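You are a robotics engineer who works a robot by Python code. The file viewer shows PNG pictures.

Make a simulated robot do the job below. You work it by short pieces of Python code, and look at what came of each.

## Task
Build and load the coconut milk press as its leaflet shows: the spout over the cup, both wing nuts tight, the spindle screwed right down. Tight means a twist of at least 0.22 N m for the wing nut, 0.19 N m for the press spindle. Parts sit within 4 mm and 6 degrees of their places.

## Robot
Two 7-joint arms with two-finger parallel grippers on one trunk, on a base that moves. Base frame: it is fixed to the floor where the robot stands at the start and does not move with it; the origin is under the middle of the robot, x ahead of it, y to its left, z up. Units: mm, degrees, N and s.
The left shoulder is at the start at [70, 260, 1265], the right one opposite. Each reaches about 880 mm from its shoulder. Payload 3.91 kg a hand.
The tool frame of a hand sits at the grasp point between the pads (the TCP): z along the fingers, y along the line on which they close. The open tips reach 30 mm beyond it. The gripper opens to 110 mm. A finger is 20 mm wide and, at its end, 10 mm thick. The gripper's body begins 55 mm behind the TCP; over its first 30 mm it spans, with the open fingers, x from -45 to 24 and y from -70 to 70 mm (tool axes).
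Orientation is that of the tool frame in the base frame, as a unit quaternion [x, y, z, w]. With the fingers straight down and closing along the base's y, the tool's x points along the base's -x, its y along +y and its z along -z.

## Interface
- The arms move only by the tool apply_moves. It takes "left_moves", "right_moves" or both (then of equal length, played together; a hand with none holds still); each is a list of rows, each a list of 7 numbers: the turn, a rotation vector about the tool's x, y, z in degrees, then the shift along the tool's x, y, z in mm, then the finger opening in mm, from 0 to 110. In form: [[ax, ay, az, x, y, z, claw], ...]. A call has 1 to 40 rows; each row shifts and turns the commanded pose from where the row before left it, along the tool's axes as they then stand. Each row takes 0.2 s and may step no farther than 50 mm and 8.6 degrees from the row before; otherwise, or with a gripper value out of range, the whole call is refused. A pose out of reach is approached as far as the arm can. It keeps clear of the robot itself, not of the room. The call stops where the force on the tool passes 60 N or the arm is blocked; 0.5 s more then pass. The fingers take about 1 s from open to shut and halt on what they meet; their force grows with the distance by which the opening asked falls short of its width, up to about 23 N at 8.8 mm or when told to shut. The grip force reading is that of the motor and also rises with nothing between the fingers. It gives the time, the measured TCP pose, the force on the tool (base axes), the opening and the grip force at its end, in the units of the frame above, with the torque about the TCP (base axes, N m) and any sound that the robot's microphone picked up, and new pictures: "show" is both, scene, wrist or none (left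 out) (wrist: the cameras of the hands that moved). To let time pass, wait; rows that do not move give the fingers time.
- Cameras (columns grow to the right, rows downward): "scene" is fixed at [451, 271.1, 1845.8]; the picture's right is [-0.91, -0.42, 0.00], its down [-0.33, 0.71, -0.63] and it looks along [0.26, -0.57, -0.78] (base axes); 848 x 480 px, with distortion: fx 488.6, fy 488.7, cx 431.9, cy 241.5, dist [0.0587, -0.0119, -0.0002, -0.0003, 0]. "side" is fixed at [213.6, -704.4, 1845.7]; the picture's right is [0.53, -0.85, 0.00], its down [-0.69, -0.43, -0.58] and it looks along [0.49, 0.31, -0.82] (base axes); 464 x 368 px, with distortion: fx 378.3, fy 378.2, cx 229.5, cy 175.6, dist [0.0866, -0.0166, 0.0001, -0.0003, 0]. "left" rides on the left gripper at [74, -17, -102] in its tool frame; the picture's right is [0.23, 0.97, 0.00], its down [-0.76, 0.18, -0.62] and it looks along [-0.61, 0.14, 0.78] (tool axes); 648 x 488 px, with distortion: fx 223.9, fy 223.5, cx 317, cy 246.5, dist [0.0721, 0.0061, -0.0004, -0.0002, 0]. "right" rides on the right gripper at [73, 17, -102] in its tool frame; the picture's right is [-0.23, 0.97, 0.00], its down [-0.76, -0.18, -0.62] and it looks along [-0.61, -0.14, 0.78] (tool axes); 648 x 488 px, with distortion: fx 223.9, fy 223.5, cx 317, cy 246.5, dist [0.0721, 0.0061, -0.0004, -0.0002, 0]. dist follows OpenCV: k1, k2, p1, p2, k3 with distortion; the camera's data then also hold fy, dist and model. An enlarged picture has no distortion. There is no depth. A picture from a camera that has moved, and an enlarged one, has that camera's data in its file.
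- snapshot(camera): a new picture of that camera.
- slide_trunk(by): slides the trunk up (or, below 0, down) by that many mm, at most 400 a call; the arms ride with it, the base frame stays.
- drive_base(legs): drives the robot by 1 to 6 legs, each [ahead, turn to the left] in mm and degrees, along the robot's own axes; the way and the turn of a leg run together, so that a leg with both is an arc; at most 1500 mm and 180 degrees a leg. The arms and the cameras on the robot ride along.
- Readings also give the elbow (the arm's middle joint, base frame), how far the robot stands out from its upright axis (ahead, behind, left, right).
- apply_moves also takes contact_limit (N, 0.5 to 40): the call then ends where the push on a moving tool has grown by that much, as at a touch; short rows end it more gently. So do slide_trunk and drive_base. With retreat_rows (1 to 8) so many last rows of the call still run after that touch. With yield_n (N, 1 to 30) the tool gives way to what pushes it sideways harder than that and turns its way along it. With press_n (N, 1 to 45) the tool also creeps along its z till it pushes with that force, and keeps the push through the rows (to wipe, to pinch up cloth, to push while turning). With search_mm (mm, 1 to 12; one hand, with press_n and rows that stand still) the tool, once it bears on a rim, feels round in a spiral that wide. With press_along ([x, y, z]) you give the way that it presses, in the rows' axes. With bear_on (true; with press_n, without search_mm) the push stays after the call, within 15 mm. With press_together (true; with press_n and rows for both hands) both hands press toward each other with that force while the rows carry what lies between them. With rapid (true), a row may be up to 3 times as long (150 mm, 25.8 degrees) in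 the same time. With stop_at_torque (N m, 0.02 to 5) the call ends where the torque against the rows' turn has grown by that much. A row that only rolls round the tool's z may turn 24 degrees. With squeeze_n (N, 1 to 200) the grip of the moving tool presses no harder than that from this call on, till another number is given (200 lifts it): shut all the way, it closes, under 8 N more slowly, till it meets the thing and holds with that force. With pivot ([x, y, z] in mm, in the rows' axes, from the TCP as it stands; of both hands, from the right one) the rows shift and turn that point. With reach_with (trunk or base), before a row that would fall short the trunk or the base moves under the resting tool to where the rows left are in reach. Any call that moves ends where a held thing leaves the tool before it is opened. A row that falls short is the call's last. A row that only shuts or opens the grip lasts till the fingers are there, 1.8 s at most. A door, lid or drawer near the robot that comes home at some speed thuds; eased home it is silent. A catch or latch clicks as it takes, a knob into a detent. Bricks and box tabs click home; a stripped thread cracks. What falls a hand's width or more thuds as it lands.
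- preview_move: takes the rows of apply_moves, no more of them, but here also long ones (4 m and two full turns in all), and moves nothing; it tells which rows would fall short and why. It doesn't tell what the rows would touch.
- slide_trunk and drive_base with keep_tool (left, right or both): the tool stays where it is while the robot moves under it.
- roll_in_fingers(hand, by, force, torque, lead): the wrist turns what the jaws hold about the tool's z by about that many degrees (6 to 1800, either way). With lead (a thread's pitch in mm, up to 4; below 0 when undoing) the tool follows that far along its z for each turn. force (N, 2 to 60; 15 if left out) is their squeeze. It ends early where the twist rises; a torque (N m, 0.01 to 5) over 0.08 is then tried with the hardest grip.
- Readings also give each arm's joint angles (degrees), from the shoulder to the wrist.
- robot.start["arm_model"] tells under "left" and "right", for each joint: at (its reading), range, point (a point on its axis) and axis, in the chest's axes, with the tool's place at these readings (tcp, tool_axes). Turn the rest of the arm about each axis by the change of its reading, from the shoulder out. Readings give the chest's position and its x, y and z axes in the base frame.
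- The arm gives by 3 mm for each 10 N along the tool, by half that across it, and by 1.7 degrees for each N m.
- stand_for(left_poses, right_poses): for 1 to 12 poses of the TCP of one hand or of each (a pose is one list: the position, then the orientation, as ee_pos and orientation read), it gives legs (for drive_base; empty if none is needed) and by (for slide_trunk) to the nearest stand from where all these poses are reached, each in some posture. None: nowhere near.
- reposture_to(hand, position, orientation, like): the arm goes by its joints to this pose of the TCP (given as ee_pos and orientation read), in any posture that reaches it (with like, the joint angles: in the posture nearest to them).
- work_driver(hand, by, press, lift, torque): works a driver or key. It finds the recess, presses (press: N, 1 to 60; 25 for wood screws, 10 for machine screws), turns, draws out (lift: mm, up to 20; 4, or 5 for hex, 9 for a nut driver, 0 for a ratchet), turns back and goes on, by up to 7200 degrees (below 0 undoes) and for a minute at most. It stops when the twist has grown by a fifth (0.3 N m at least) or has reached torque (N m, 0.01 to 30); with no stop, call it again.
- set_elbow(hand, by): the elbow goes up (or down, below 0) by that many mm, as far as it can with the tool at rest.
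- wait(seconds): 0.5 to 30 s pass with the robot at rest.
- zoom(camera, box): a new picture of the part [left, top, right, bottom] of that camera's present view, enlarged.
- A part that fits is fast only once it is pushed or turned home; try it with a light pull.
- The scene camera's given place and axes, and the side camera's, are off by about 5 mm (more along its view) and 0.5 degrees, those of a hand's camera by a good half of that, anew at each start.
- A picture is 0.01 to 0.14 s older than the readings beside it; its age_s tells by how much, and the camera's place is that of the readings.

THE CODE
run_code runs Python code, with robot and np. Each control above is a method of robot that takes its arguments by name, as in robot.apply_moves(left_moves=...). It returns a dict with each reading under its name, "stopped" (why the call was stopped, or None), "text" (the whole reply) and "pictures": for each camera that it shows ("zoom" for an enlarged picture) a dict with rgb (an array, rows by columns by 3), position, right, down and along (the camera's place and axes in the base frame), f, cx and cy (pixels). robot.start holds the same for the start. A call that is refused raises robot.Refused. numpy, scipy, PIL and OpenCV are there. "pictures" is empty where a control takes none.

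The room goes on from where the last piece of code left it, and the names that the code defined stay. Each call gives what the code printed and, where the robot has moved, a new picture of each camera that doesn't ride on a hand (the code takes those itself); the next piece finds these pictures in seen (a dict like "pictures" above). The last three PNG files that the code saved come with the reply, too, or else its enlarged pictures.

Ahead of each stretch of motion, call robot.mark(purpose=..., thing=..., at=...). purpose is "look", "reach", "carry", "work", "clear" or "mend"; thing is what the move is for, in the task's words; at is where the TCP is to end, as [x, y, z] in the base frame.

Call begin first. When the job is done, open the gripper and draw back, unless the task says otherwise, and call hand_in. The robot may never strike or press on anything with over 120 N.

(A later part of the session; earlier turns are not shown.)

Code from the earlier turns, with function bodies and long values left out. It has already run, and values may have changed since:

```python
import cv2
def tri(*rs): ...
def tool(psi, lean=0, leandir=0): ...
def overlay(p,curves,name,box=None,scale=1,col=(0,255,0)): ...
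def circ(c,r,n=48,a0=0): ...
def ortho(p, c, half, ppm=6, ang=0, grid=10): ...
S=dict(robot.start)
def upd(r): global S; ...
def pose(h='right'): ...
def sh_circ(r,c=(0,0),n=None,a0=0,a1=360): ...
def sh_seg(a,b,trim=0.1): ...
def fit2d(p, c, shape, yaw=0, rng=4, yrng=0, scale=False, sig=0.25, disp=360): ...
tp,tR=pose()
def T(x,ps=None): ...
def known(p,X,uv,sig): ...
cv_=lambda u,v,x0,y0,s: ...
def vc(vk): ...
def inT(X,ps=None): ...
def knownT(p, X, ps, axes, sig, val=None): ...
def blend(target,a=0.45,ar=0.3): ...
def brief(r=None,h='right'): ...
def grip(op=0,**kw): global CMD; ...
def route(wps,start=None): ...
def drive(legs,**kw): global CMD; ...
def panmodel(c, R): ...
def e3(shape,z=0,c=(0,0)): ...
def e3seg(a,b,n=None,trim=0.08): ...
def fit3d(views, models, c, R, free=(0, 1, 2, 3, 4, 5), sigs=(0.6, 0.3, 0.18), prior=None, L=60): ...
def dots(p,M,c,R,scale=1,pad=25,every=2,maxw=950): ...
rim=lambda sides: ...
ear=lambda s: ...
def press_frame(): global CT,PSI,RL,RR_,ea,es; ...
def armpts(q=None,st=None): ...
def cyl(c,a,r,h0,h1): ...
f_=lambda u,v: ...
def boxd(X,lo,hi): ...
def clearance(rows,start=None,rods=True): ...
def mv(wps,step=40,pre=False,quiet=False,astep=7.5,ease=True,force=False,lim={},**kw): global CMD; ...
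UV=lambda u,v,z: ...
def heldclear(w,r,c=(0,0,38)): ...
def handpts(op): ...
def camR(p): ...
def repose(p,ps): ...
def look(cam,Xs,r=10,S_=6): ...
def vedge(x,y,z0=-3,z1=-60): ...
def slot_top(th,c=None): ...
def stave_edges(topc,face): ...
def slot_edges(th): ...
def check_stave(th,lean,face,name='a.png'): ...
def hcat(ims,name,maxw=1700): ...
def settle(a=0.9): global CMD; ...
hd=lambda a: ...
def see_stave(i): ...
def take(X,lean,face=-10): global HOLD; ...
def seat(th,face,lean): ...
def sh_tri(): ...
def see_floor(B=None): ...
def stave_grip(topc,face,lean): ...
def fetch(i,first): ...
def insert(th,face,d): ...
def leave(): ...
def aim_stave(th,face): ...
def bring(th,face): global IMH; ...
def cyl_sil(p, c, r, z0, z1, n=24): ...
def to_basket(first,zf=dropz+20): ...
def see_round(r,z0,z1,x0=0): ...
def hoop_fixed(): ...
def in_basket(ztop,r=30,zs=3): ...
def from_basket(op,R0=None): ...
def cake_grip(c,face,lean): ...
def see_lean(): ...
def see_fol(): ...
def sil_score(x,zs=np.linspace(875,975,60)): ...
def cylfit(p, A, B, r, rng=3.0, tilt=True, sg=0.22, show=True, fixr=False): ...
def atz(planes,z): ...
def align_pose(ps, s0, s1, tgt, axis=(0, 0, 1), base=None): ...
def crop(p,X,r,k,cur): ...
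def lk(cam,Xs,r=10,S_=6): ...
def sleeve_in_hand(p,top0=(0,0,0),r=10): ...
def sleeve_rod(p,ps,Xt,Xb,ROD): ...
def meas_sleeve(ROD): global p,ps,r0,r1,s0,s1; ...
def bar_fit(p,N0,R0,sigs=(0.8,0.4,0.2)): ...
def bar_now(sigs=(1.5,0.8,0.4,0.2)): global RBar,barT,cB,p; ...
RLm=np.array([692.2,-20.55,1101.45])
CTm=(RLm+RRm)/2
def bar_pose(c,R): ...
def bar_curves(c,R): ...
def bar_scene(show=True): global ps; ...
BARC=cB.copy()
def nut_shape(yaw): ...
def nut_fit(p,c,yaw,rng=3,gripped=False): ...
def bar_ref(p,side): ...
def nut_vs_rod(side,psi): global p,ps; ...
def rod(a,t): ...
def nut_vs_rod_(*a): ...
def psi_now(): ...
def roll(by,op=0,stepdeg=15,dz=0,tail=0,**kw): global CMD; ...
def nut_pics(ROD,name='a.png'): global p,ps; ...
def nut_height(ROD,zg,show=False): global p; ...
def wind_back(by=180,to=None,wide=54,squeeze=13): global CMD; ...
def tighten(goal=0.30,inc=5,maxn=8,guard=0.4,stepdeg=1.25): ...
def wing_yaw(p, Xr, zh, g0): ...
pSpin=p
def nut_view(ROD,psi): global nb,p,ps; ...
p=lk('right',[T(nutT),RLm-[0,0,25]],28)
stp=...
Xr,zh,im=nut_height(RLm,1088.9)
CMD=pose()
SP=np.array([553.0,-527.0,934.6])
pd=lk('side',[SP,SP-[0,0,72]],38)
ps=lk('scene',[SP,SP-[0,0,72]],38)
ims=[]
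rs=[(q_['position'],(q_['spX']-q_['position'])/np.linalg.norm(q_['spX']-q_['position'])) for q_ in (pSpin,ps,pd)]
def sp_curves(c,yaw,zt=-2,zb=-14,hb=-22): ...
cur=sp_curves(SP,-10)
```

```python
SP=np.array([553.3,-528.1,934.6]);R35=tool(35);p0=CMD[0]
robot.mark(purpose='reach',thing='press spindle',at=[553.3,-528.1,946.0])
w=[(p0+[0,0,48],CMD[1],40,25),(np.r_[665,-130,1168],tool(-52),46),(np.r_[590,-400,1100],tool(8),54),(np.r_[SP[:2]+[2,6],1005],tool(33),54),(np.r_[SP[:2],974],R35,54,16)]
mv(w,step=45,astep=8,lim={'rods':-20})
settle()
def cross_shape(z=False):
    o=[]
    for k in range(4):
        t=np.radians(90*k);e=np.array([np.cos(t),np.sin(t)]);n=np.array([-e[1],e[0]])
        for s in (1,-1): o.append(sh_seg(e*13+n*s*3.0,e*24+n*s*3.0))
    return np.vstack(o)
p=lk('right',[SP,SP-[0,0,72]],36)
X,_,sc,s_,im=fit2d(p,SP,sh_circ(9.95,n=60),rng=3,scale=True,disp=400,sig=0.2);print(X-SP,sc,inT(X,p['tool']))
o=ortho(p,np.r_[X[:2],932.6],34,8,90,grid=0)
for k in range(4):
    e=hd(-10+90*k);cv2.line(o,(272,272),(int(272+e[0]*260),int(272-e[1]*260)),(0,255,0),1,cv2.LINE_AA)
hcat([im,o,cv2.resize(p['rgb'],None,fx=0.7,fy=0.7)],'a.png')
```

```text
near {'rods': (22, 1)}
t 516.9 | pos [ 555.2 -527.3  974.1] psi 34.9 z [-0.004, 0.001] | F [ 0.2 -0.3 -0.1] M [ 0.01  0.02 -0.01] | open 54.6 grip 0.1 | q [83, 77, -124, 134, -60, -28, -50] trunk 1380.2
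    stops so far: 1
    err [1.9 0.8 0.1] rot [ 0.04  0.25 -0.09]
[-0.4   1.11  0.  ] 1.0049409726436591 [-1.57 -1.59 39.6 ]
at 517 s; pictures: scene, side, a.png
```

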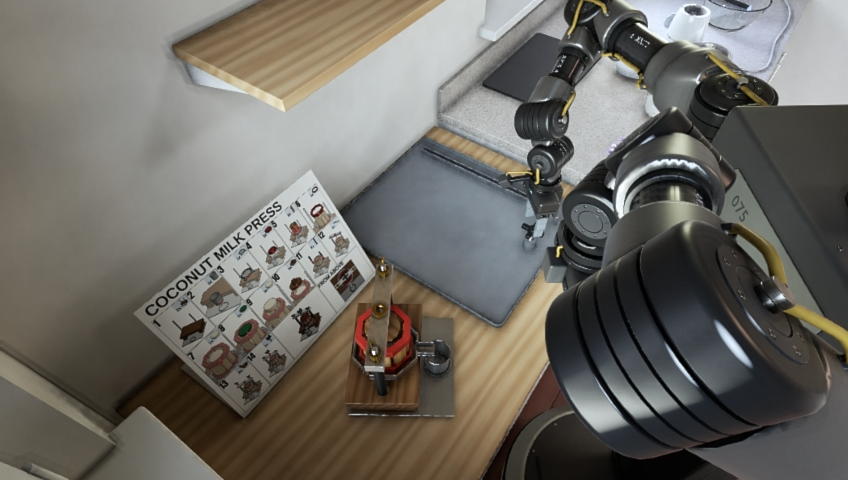

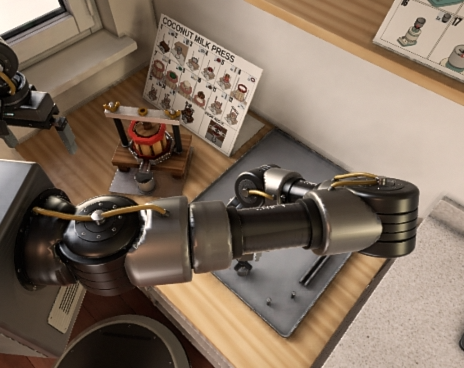

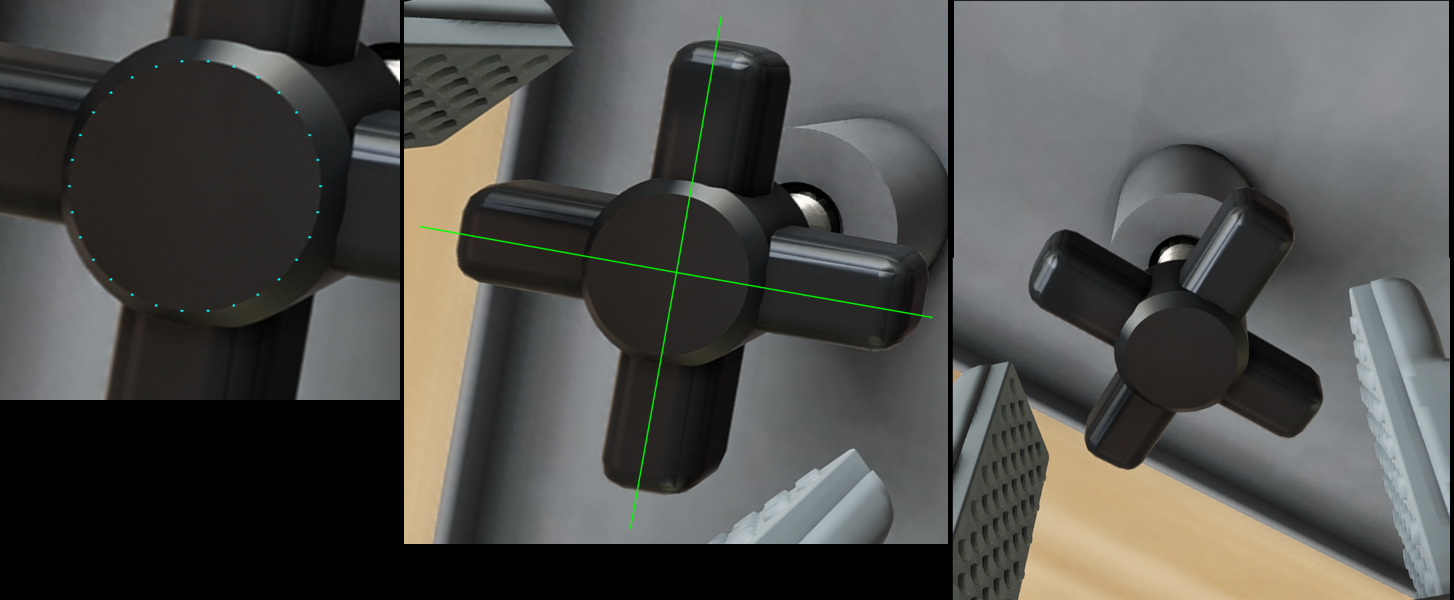

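```python
SP=X.copy();d=SP-p['tool'][0];R35=tool(35.4);tg=np.r_[CMD[0][:2]+d[:2],946.0]
mv([(tg+[0,0,18],R35,52,10),(tg,R35,48,9)],ease=False)
settle()
def sp_top(p,c,rng=3):
    X,_,sc,s_,im=fit2d(p,c,sh_circ(10.0,n=60),rng=rng,scale=True,disp=360,sig=0.2);Xk=p['position']+(X-p['position'])/sc
    print('spindle top in tool',inT(X,p['tool']),'by size',inT(Xk,p['tool']));return X,Xk,im
p=lk('right',[SP,SP-[0,0,72]],36);X,Xk,im=sp_top(p,SP)
hcat([im,cv2.resize(p['rgb'],None,fx=0.7,fy=0.7)],'a.png')
```

```text
t 518.6 | pos [ 552.9 -526.6  945.7] psi 35.4 z [-0.003, 0.001] | F [0.5 0.7 0.1] M [0.   0.01 0.01] | open 47.4 grip 0.0 | q [78, 75, -124, 130, -53, -30, -55] trunk 1380.2
    stops so far: 1
    err [ 0.11  0.42 -0.3 ] rot [ 0.07  0.14 -0.02]
spindle top in tool [ 1.21  0.75 10.41] by size [ 0.7   0.62 11.23]
at 519 s; pictures: scene, side, a.png
```

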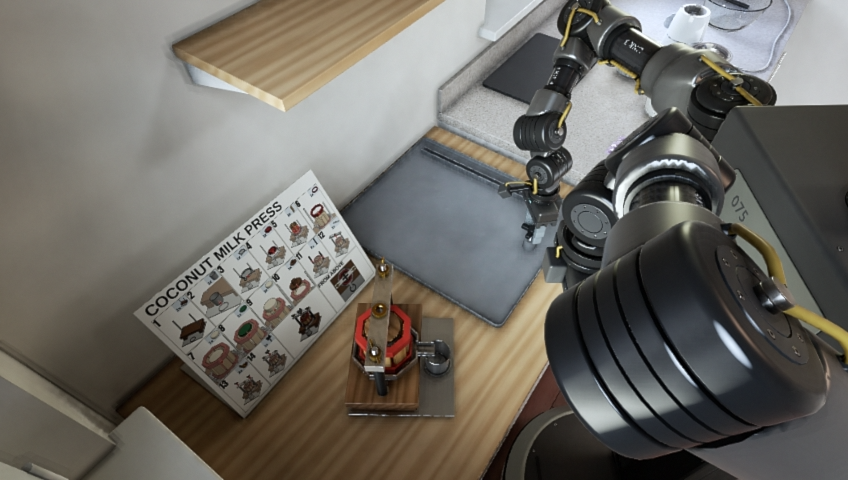

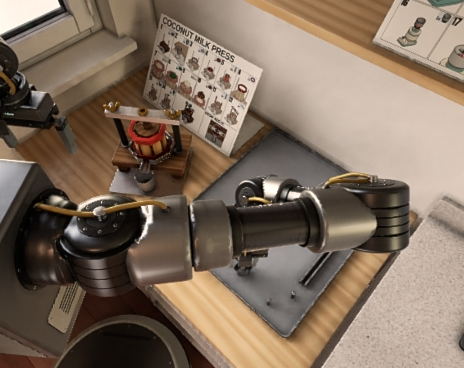

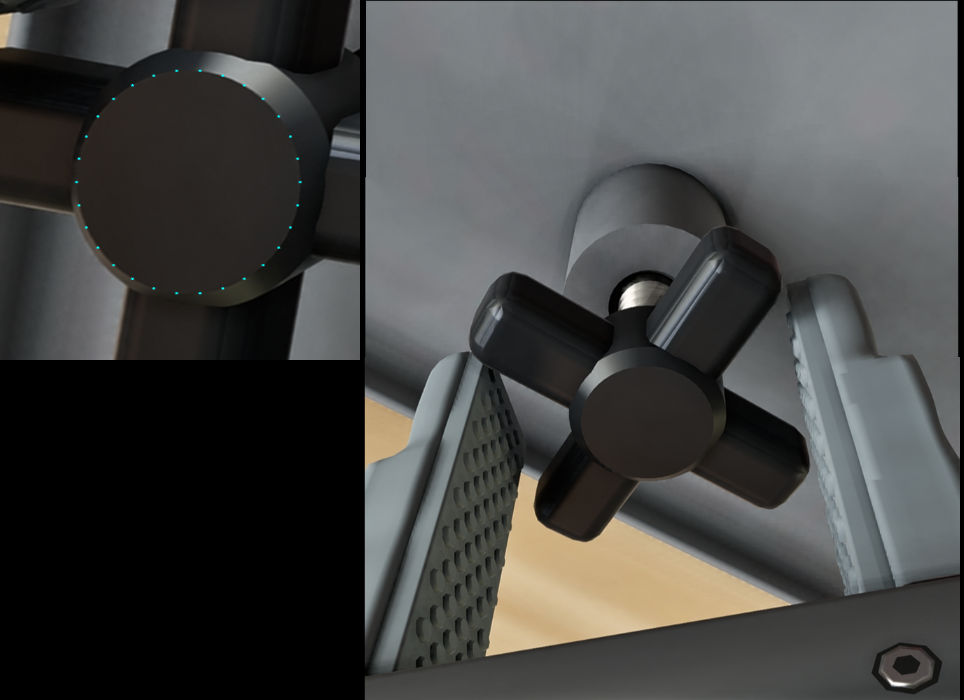

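```python
grip(0,squeeze_n=18)
settle()
p=lk('right',[SP,SP-[0,0,72]],36);X,Xk,im=sp_top(p,SP);spT=inT(Xk,p['tool'])
robot.mark(purpose='carry',thing='press spindle',at=[float(BARC[0]),float(BARC[1]),1130.0])
p0=CMD[0]
mv([(p0+[0,0,6],R35,0,2),(p0+[0,0,18],R35,0,4),(p0+[0,0,50],R35,0,8)],ease=False,contact_limit=8)
settle()
p=lk('right',[T(spT),T(spT+[0,0,72])],36);X,Xk,im2=sp_top(p,T(spT,p['tool']))
ps=lk('scene',[T(spT),T(spT+[0,0,72])],36)
c=T(spT,p['tool']);cur=[circ(c,10),circ(T(spT+[0,0,72],p['tool']),6)]
hcat([im,overlay(p,cur,None,None,0.8),crop(ps,c-[0,0,45],110,2.5,cur)],'a.png')
```

```text
t 519.6 | pos [ 551.4 -527.2  947. ] psi 35.4 z [-0.0, -0.006] | F [ 0.  -0.4  0.5] M [ 0.   -0.03  0.02] | open 37.6 grip 17.4 | q [78, 75, -124, 131, -54, -31, -54] trunk 1380.2
    right_mean force: [0.11, 0.02, -0.02] / stops so far: 1
spindle top in tool [-0.7   0.31 12.01] by size [-0.63  0.33 11.9 ]
t 522.5 | pos [ 551.8 -529.4  996.5] psi 35.4 z [0.003, 0.005] | F [-0.1  0.1 -0.6] M [ 0.02 -0.01  0.  ] | open 37.1 grip 17.7 | q [85, 80, -120, 138, -65, -26, -48] trunk 1380.2
    stops so far: 1
    err [ 0.11 -2.27 -0.  ] rot [ 0.29 -0.15 -0.02]
spindle top in tool [-0.87  0.37 11.9 ] by size [ 0.2   0.64 10.18]
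at 523 s; pictures: scene, side, a.png
```

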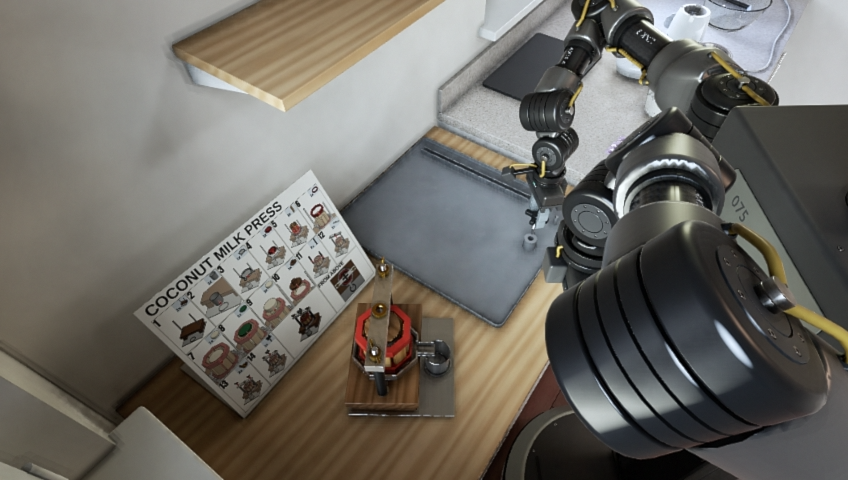

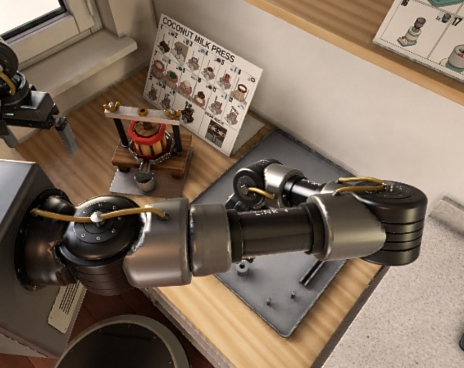

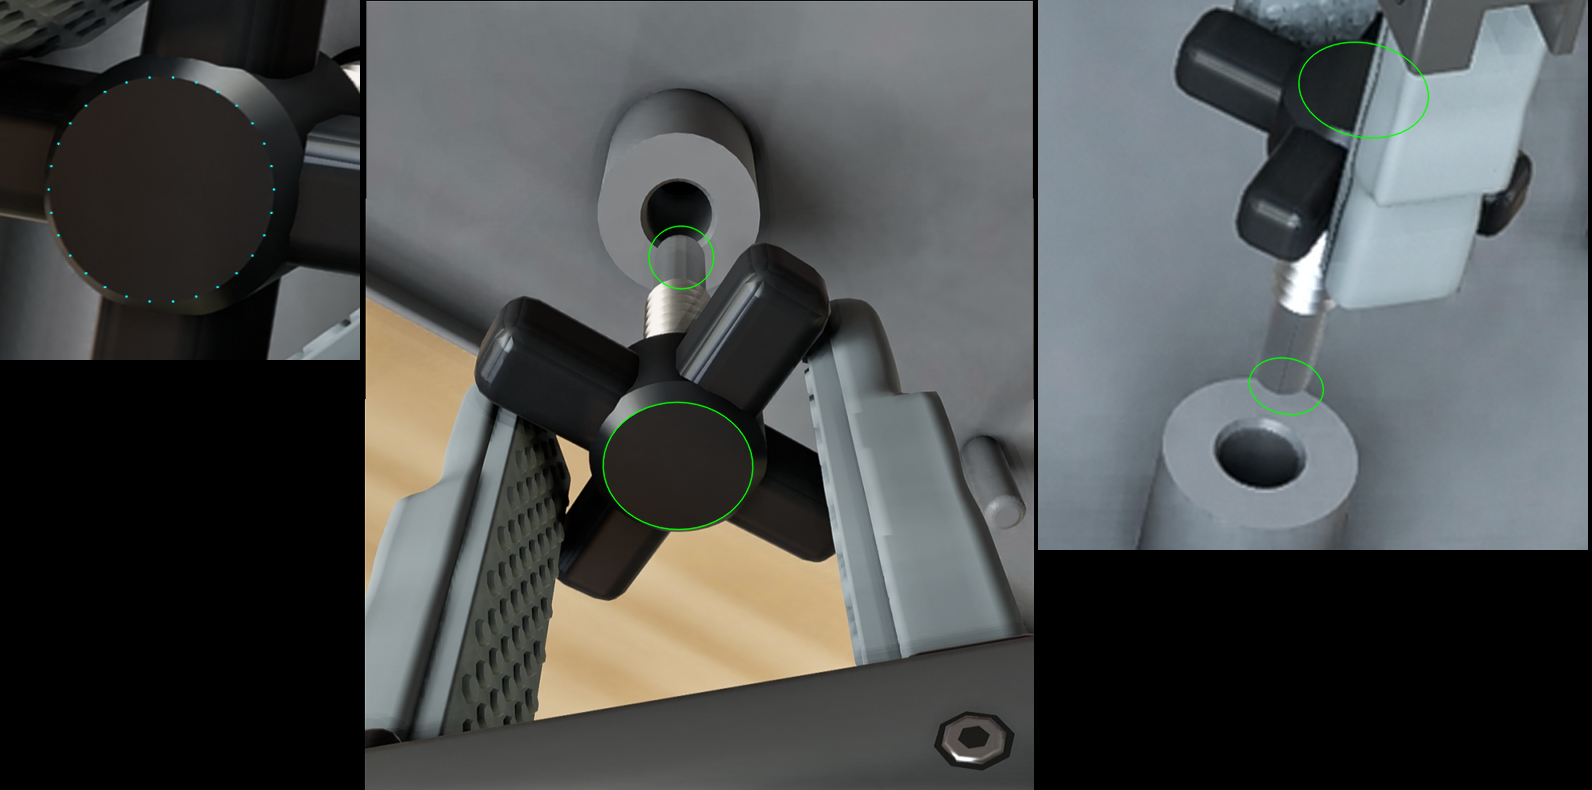

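```python
A_=T(spT+[0,0,68],p['tool']);B_=T(spT+[0,0,53],p['tool'])
a=cylfit(p,A_,B_,4.9,rng=2,tilt=False);b=cylfit(ps,A_,B_,4.9,rng=2,tilt=False);print(a[1],b[1])
tip=atz([a[0],b[0]],A_[2]+7);print('nose in tool',inT(tip,p['tool']))
ps2=lk('scene',[BARC],25);Xn,_,sc,_,i3=fit2d(ps2,np.r_[BARC[:2],1084.8],np.vstack([sh_circ(13),sh_circ(7.5)]),rng=2,disp=300,sig=0.25);print(Xn-BARC,Xn-CTm)
hcat([a[2],b[2],i3],'b.png')
p0=CMD[0];R138=tool(138);tg=np.r_[Xn[:2],1085+9+82]
w=[(p0+[8,8,40],tool(38),0,20),(np.r_[600,-350,1150],tool(75),0),(np.r_[672,-135,1196],tool(122),0),(tg+[-8,-4,10],tool(135),0),(tg,R138,0,8)]
mv(w,step=40,astep=8.3)
settle()
p=lk('right',[T(spT),T(spT+[0,0,72]),BARC],36);X,Xk,im2=sp_top(p,T(spT,p['tool']))
ps=lk('scene',[T(spT),BARC],36)
c=T(spT,p['tool']);tp=T(spT+[0,0,70],p['tool']);cur=[circ(c,10),circ(tp,4.9),circ(Xn,13),circ(Xn,7.5)]
print(tp-Xn)
hcat([crop(p,tp,230,1.3,cur),crop(ps,tp,110,2.7,cur)],'a.png')
```

```text
[-0.26 -0.26 -0.21] [ 0.71  0.71 -0.62]
nose in tool [ 0.21  0.27 72.91]
[-0.05 -0.75 -0.43] [  0.4    0.37 -16.65]
PREVIEW: right hand would fall short: row 5 (row 5: joint 3, 4 at its end (1 is at the shoulder); short by 12.0 mm and 2.0 degrees; another posture of the arm reaches the last pose; with reach_with the robot looks for a place from which the rows are in reach) []
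Traceback (most recent call last):
  File "code166", line 9, in <module>
    mv(w,step=40,astep=8.3)
    ~~^^^^^^^^^^^^^^^^^^^^^
  File "code40", line 42, in mv
    if not force and not pre: raise RuntimeError('not moved')
                              ^^^^^^^^^^^^^^^^^^^^^^^^^^^^^^^
RuntimeError: not moved
at 523 s; pictures: scene, side, b.png
```

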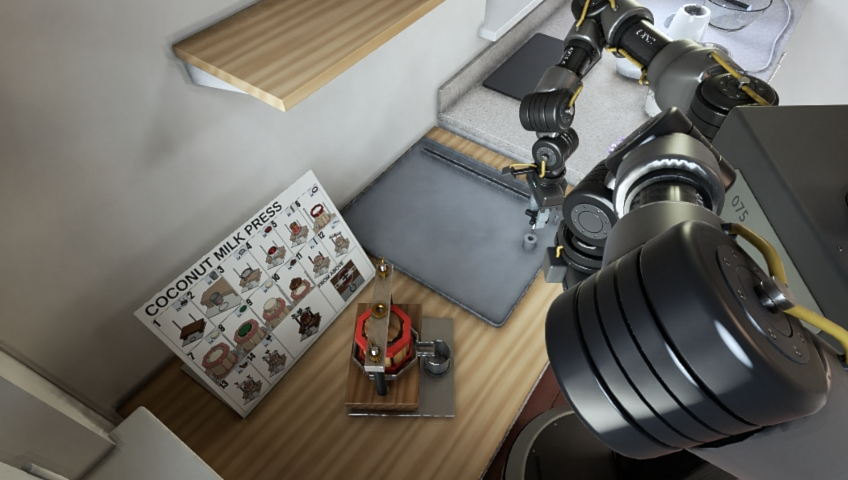

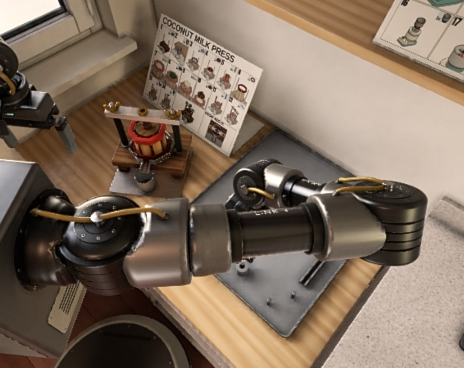

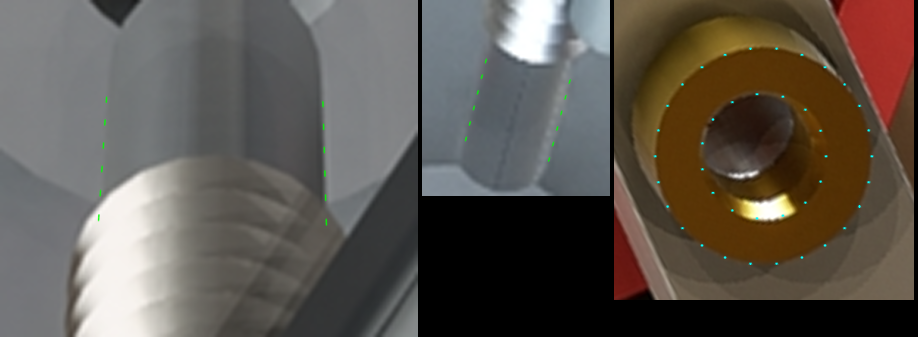

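```python
w=[(p0+[30,18,22],tool(38),0,20),(np.r_[655,-370,1110],tool(72),0),(np.r_[684,-150,1194],tool(120),0),(tg+[-8,-6,10],tool(135),0),(tg,R138,0,8)]
mv(w,step=40,astep=8.3)
settle()
p=lk('right',[T(spT),T(spT+[0,0,72]),BARC],36);X,Xk,im2=sp_top(p,T(spT,p['tool']))
ps=lk('scene',[T(spT),BARC],36)
c=T(spT,p['tool']);tp=T([-0.2,0.3,81.5],p['tool']);cur=[circ(c,10),circ(tp,4.7),circ(Xn,13),circ(Xn,7.5)]
print(tp-Xn)
hcat([crop(p,tp,230,1.3,cur),crop(ps,tp,110,2.7,cur)],'a.png')
```

```text
t 526.6 | pos [ 727.8  -96.3 1176.1] psi 137.8 z [0.0, 0.0] | F [-0.2 -0.5 -1.3] M [0.02 0.02 0.02] | open 37.1 grip 17.7 | q [112, 7, -123, 79, -65, 27, -131] trunk 1378.6
    stops so far: 1
    err [0.75 1.6  0.1 ] rot [ 0.   0.  -0.2]
spindle top in tool [-0.56  0.28 11.9 ] by size [-0.92  0.19 12.47]
[0.73 0.75 9.63]
at 527 s; pictures: scene, side, a.png
```

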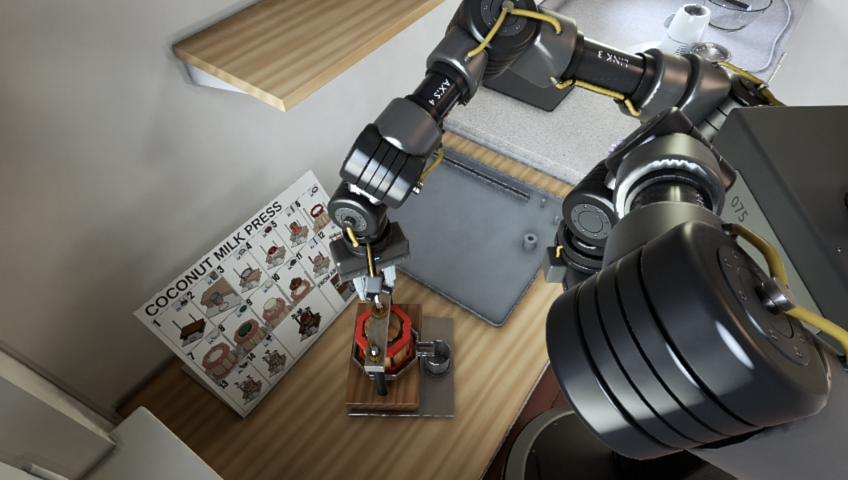

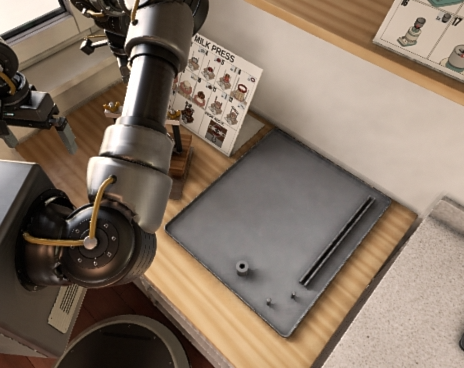

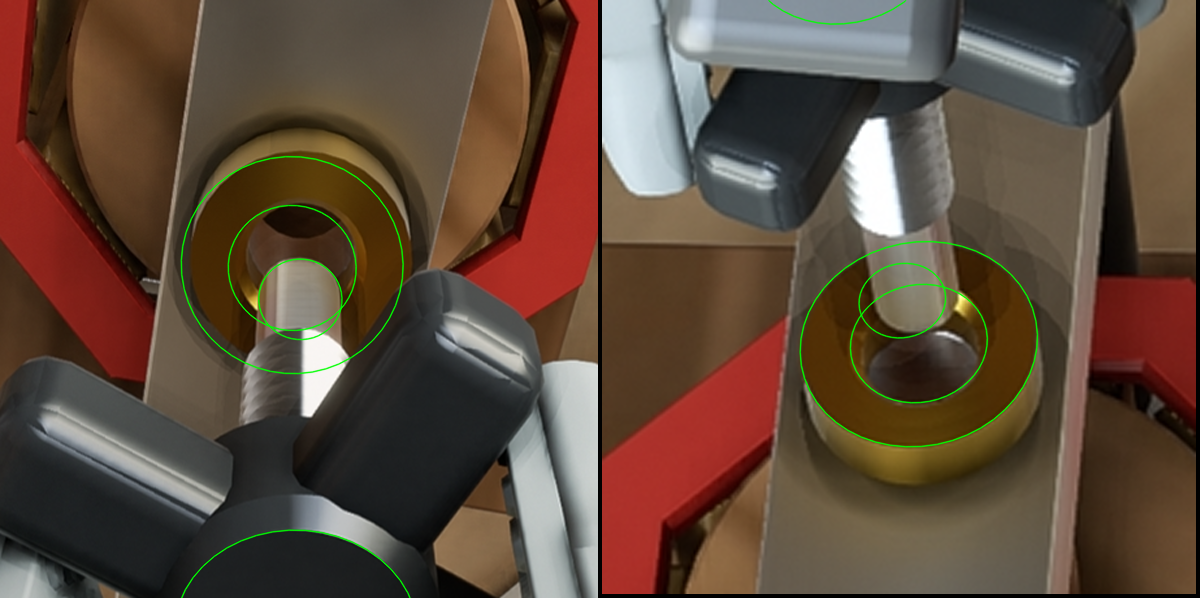

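```python
p0,R0=CMD;p1=p0+[-0.2,0.1,-6]
mv([(p1,R138,0,6),(p1+[0,0,-18],R138,0,5),(p1+[0,0,-46],R138,0,2.5)],ease=False,lim={'rods':-20},contact_limit=3)
settle()
def sp_pics(name='a.png'):
    global p,ps,pd
    p=lk('right',[T(spT),Xn,Xn-[0,0,45]],36);ps=lk('scene',[T(spT),Xn,Xn-[0,0,50]],36);pd=lk('side',[Xn+[0,0,30],Xn-[0,0,60]],45)
    hcat([crop(p,Xn,260,1.1,[]),crop(ps,Xn,130,2.2,[]),crop(pd,Xn-[0,0,15],110,2.6,[])],name)
sp_pics();X,Xk,im2=sp_top(p,T(spT,p['tool']));print('top z',X[2],'tip z',X[2]-69.6)
```

```text
t 529.9 | pos [ 727.   -97.6 1135.8] psi 138.4 z [0.001, -0.003] | F [-0.2 -0.5  1. ] M [-0.02 -0.05  0.02] | open 37.1 grip 17.5 | q [108, 6, -124, 79, -62, 24, -131] trunk 1378.4
    stops so far: 1 / stopped in row 14 (right hand): TOUCH
    err [-0.33 -0.45 11.86] rot [-0.15 -0.07  0.42]
spindle top in tool [-0.51  0.34 11.9 ] by size [-0.5   0.34 11.89]
top z 1123.348920213649 tip z 1053.7489202136492
at 530 s; pictures: scene, side, a.png
```

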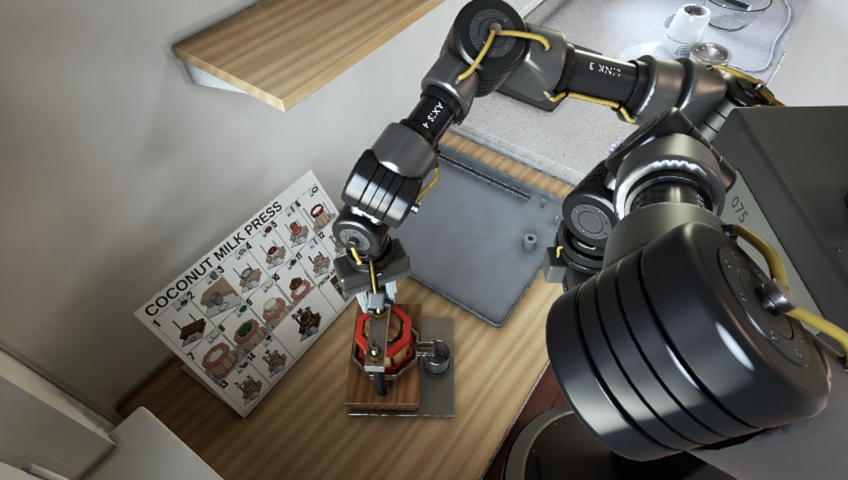

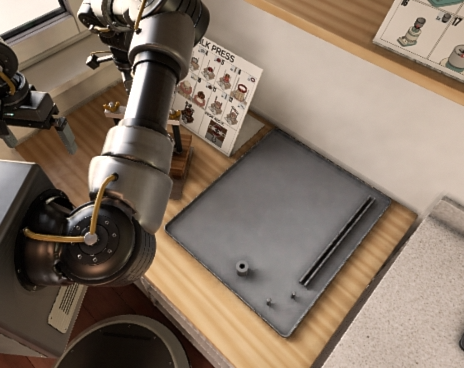

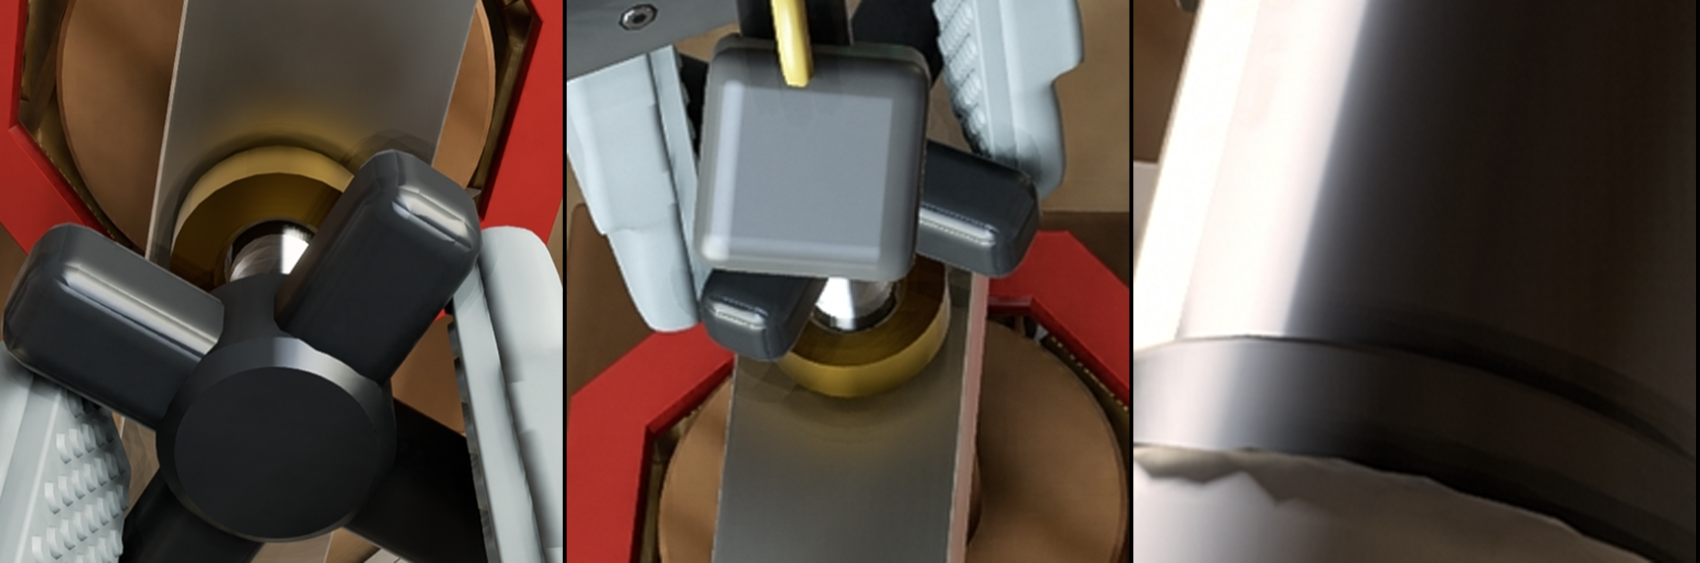

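```python
robot.mark(purpose='work',thing='press spindle',at=[727.0,-98.0,1120.0])
roll(270,press_n=3,stop_at_torque=0.12)
def sp_height(zg):
    # height of the spindle's top: its centre is put on the nut's axis as the same picture shows it
    global p
    p=lk('right',[T(spT),Xn],34);psi=psi_now();h=np.degrees(np.arctan2(*(p['position']-Xn)[[1,0]]))
    X,_,sc,s_,im=fit2d(p,np.r_[T([0,0,12],p['tool'])[:2],zg],sh_circ(10.0,n=60),rng=3,scale=True,disp=300,sig=0.2)
    d=X-p['position'];dxy=d[:2]/np.linalg.norm(d[:2]);k=((Xn-p['position'])[:2]@dxy)/np.linalg.norm(d[:2]);Xa=p['position']+k*d;Xk=p['position']+d/sc
    print('top z by axis %.1f, by size %.1f'%(Xa[2],Xk[2]),'in tool',inT(Xk,p['tool']),'tcp',p['tool'][0])
    return (Xa[2]+Xk[2])/2,crop(p,np.r_[Xn[:2],zg-12],290,0.7,[])
zs_,im=sp_height(1121);sp_pics()
```

```text
t 534.0 | pos [ 727.4  -98.  1133.2] psi -131.8 z [-0.001, -0.003] | F [ 1.3 -3.   2.6] M [-0.05 -0.02  0.06] | open 37.0 grip 17.4 | q [96, 10, -99, 71, -85, 8, 129] trunk 1378.5
    stops so far: 1
top z by axis 1121.8, by size 1121.4 in tool [-0.31  0.34 11.69] tcp [ 727.    -97.62 1133.05]
at 534 s; pictures: scene, side, a.png
```

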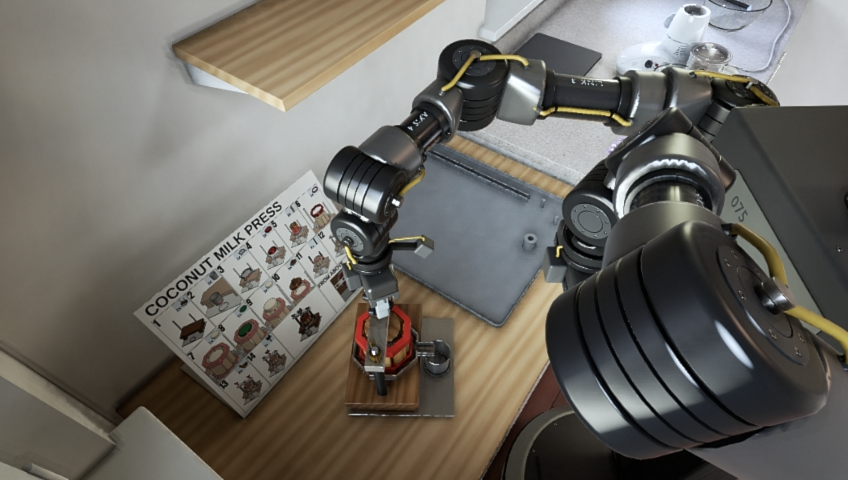

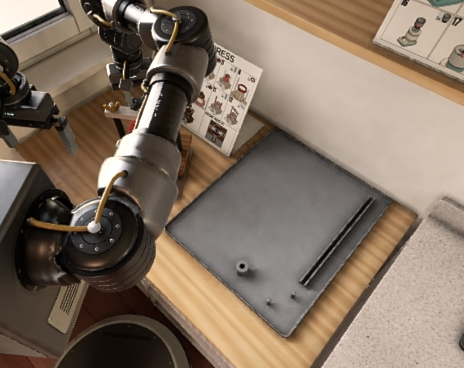

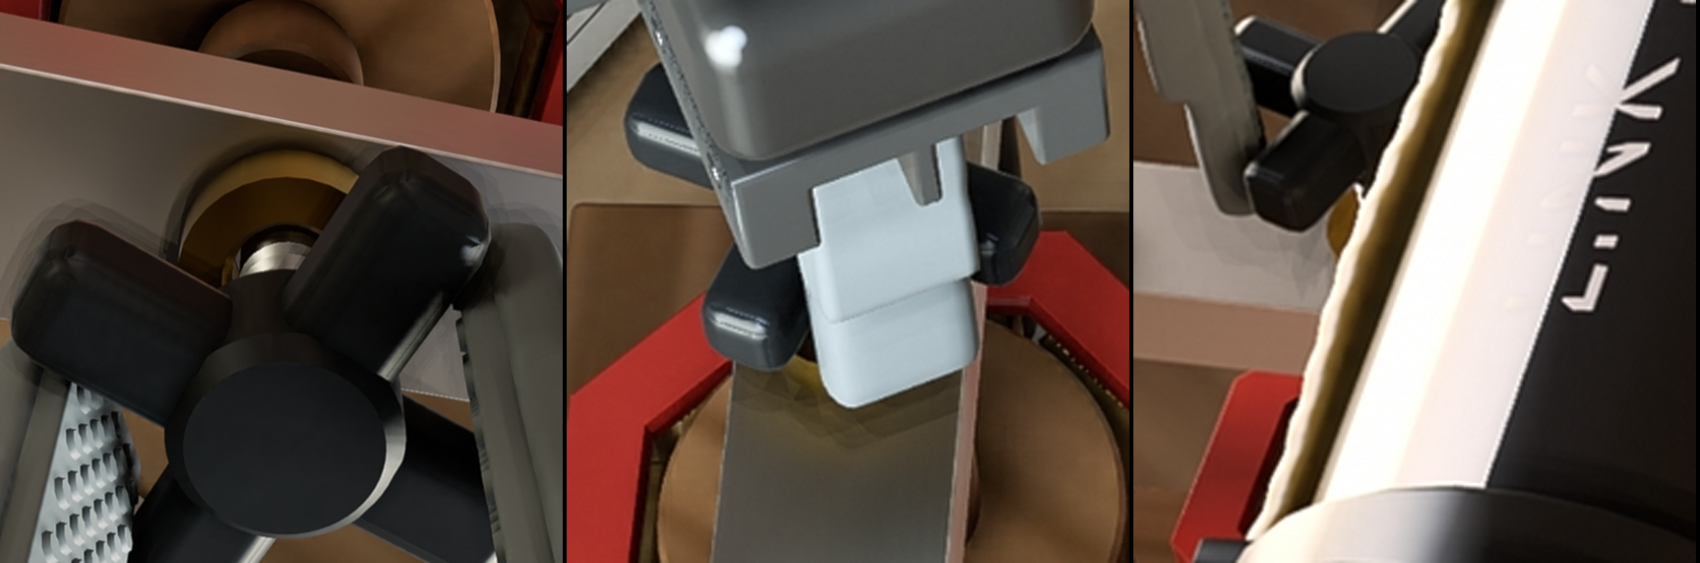

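```python
def wind_back(by=270,to=None,wide=70,last=64,squeeze=18):
    global CMD
    p0,R0=pose();n=int(np.ceil(by/22.6));d=np.zeros(3) if to is None else R0.T@(np.array(to)-p0)
    rows=[[0,0,0,0,0,0,wide]]+([[0,0,0,*map(float,d),wide]] if np.linalg.norm(d)>0.3 else [])+[[0,0,-by/n,0,0,0,wide if i<n-1 else last] for i in range(n)]+[[0,0,0,0,0,0,0]]
    pv=robot.preview_move(right_moves=rows)['text']
    if 'every row is in reach' not in pv: print(pv);raise RuntimeError('not moved')
    upd(robot.apply_moves(right_moves=rows,squeeze_n=squeeze));brief();CMD=pose()
ims=[]
for k in range(2):
    wind_back(270)
    assert 35<S['right_opening']<40
    roll(270,stepdeg=18,press_n=2,stop_at_torque=0.12);stp=S['stopped']
    zs_,im=sp_height(zs_-2);ims.append(im)
    if stp: break
hcat(ims,'a.png')
```

```text
t 538.3 | pos [ 726.8  -96.3 1132.9] psi 138.3 z [0.006, -0.002] | F [ 0.4 -0.7  0. ] M [-0.02  0.03  0.02] | open 37.7 grip 12.9 | q [110, 5, -128, 80, -58, 25, -128] trunk 1378.0
    stops so far: 1
t 541.8 | pos [ 726.8  -97.  1129.7] psi -132.1 z [-0.001, -0.003] | F [ 0.5 -3.   0.7] M [-0.01  0.05  0.02] | open 37.2 grip 17.4 | q [96, 10, -99, 71, -85, 8, 129] trunk 1377.9
    stops so far: 1
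top z by axis 1119.9, by size 1119.4 in tool [-0.29  0.35 10.31] tcp [ 726.71  -97.06 1129.71]
t 546.1 | pos [ 726.8  -97.  1129.5] psi 138.5 z [-0.001, -0.004] | F [ 0.5 -0.9 -0.3] M [-0.04  0.02  0.01] | open 37.9 grip 12.5 | q [110, 5, -129, 80, -57, 26, -128] trunk 1378.1
    stops so far: 1
t 549.6 | pos [ 727.4  -97.2 1127. ] psi -131.9 z [-0.001, 0.002] | F [-0.2 -2.8  1.4] M [ 0.01 -0.02  0.05] | open 37.1 grip 17.1 | q [96, 10, -98, 71, -85, 8, 129] trunk 1378.0
    stops so far: 1
top z by axis 1116.4, by size 1116.2 in tool [-0.4   0.36 10.16] tcp [ 726.63  -97.55 1126.33]
at 550 s; pictures: scene, side, a.png
```

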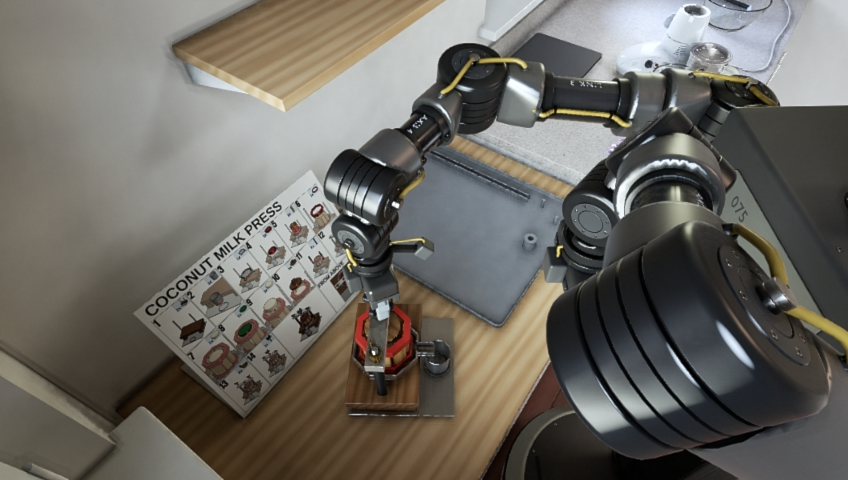

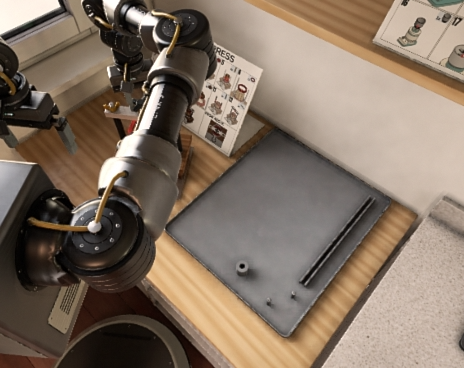

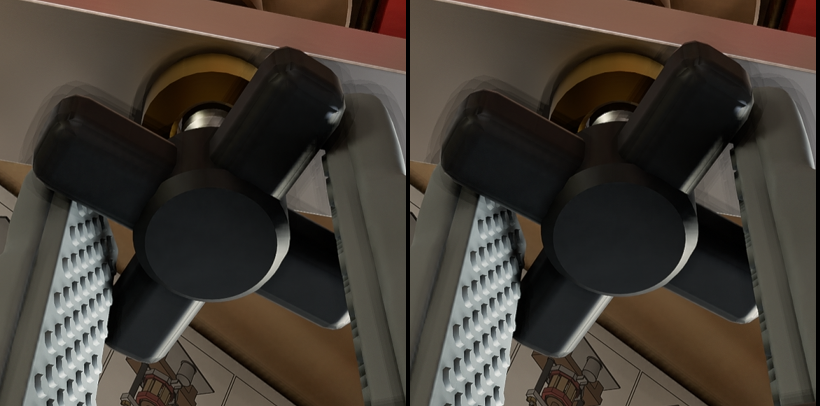

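```python
ims=[]
for k in range(2):
    wind_back(270)
    assert 35<S['right_opening']<40
    roll(270,stepdeg=18 if k==0 else 12,press_n=2,stop_at_torque=0.12);stp=S['stopped']
    zs_,im=sp_height(zs_-2.2);ims.append(im)
    if stp: break
hcat(ims,'b.png');sp_pics()
```

```text
t 554.5 | pos [ 727.2  -96.3 1125.4] psi 138.2 z [0.005, -0.004] | F [-0.4 -2.7 -0.7] M [-0.01  0.02  0.  ] | open 37.5 grip 16.5 | q [109, 5, -128, 80, -58, 25, -128] trunk 1378.1
    stops so far: 1
t 558.0 | pos [ 727.3  -97.7 1125. ] psi -132.0 z [0.002, 0.001] | F [ 1.2 -3.1  0.5] M [0.03 0.01 0.08] | open 36.9 grip 16.3 | q [95, 10, -98, 71, -85, 7, 129] trunk 1378.1
    stops so far: 1
top z by axis 1116.0, by size 1115.5 in tool [-0.41  0.35  8.75] tcp [ 726.78  -97.43 1124.25]
t 562.6 | pos [ 727.3  -97.6 1124.6] psi 138.4 z [-0.001, -0.004] | F [-0.8 -0.2  0.8] M [-0.03  0.02  0.01] | open 37.3 grip 17.4 | q [108, 5, -128, 79, -58, 25, -129] trunk 1381.6
    stops so far: 1
t 567.7 | pos [ 726.   -95.9 1121.1] psi -132.1 z [0.0, 0.0] | F [ 0.8 -2.9  1.2] M [-0.05  0.    0.05] | open 37.2 grip 16.7 | q [94, 10, -98, 71, -85, 6, 128] trunk 1381.6
    stops so far: 1
top z by axis 1113.1, by size 1112.4 in tool [-0.38  0.35  8.42] tcp [ 726.62  -96.87 1120.77]
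at 568 s; pictures: scene, side, b.png, a.png
```

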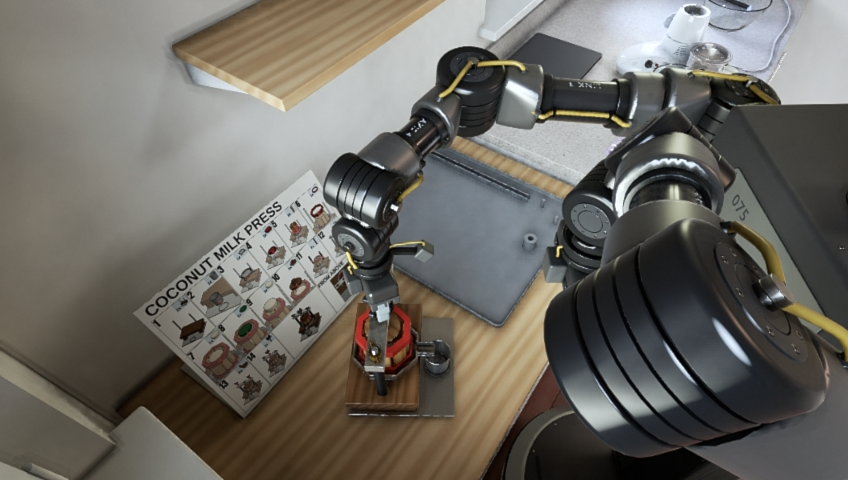

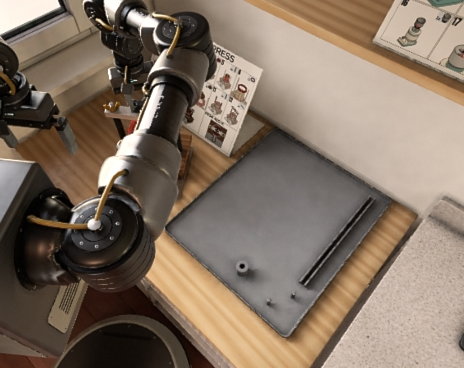

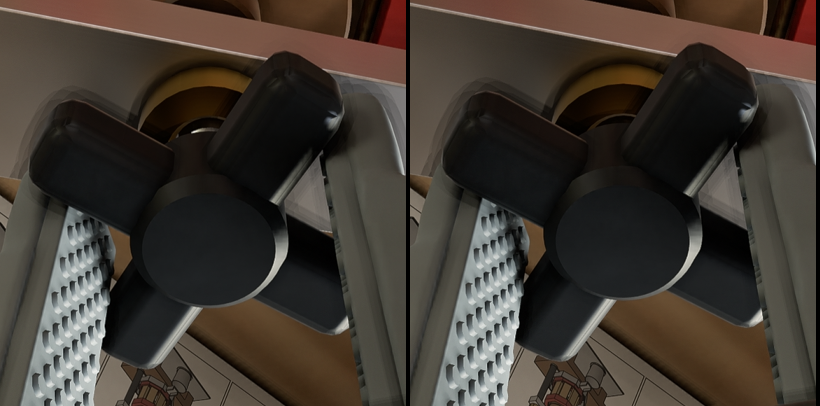

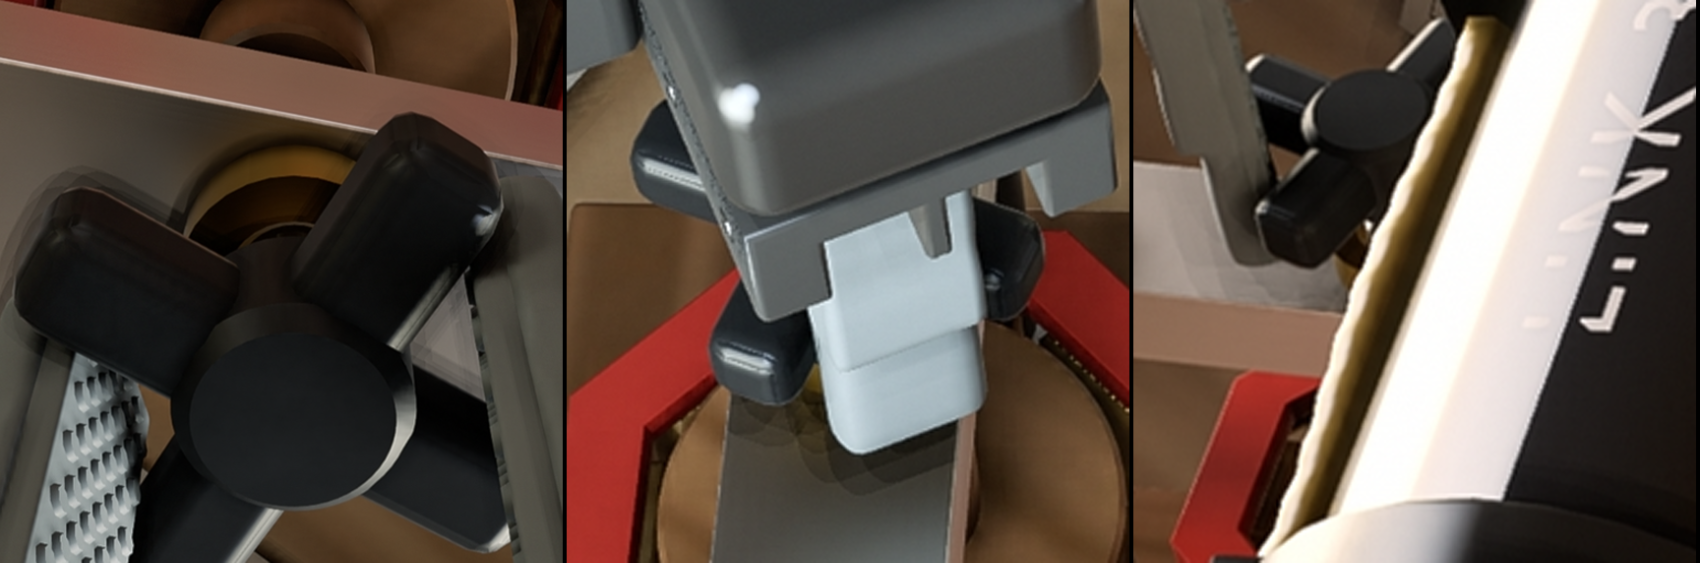

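```python
ims=[]
for k in range(2):
    wind_back(270,to=pose()[0]+[0,0,2.0] if k==0 else None,squeeze=200)
    assert 35<S['right_opening']<40
    roll(270,stepdeg=8,press_n=2,stop_at_torque=0.13);stp=S['stopped']
    zs_,im=sp_height(zs_-2.0);ims.append(im)
    if stp: break
hcat(ims,'b.png');sp_pics()
```

```text
t 572.2 | pos [ 727.5  -96.7 1122.6] psi 138.4 z [0.001, -0.003] | F [ 0.9 -1.7 -0.1] M [-0.02  0.01  0.03] | open 37.2 grip 22.5 | q [108, 5, -128, 79, -58, 24, -128] trunk 1383.7
    stops so far: 1
t 574.9 | pos [ 726.9  -96.  1121.3] psi 65.2 z [0.0, -0.004] | F [ 1.1 -2.9  0.5] M [-0.02 -0.01 -0.21] | open 37.2 grip 21.9 | q [102, 8, -114, 75, -72, 17, -63] trunk 1383.7
    stops so far: 1 / stopped in row 11 (right hand): the torque grew by the amount asked; the commanded pose is now the measured one
top z by axis 1110.9, by size 1111.8 in tool [-0.38  0.4   9.36] tcp [ 726.48  -96.26 1121.18]
at 575 s; pictures: scene, side, b.png, a.png
```

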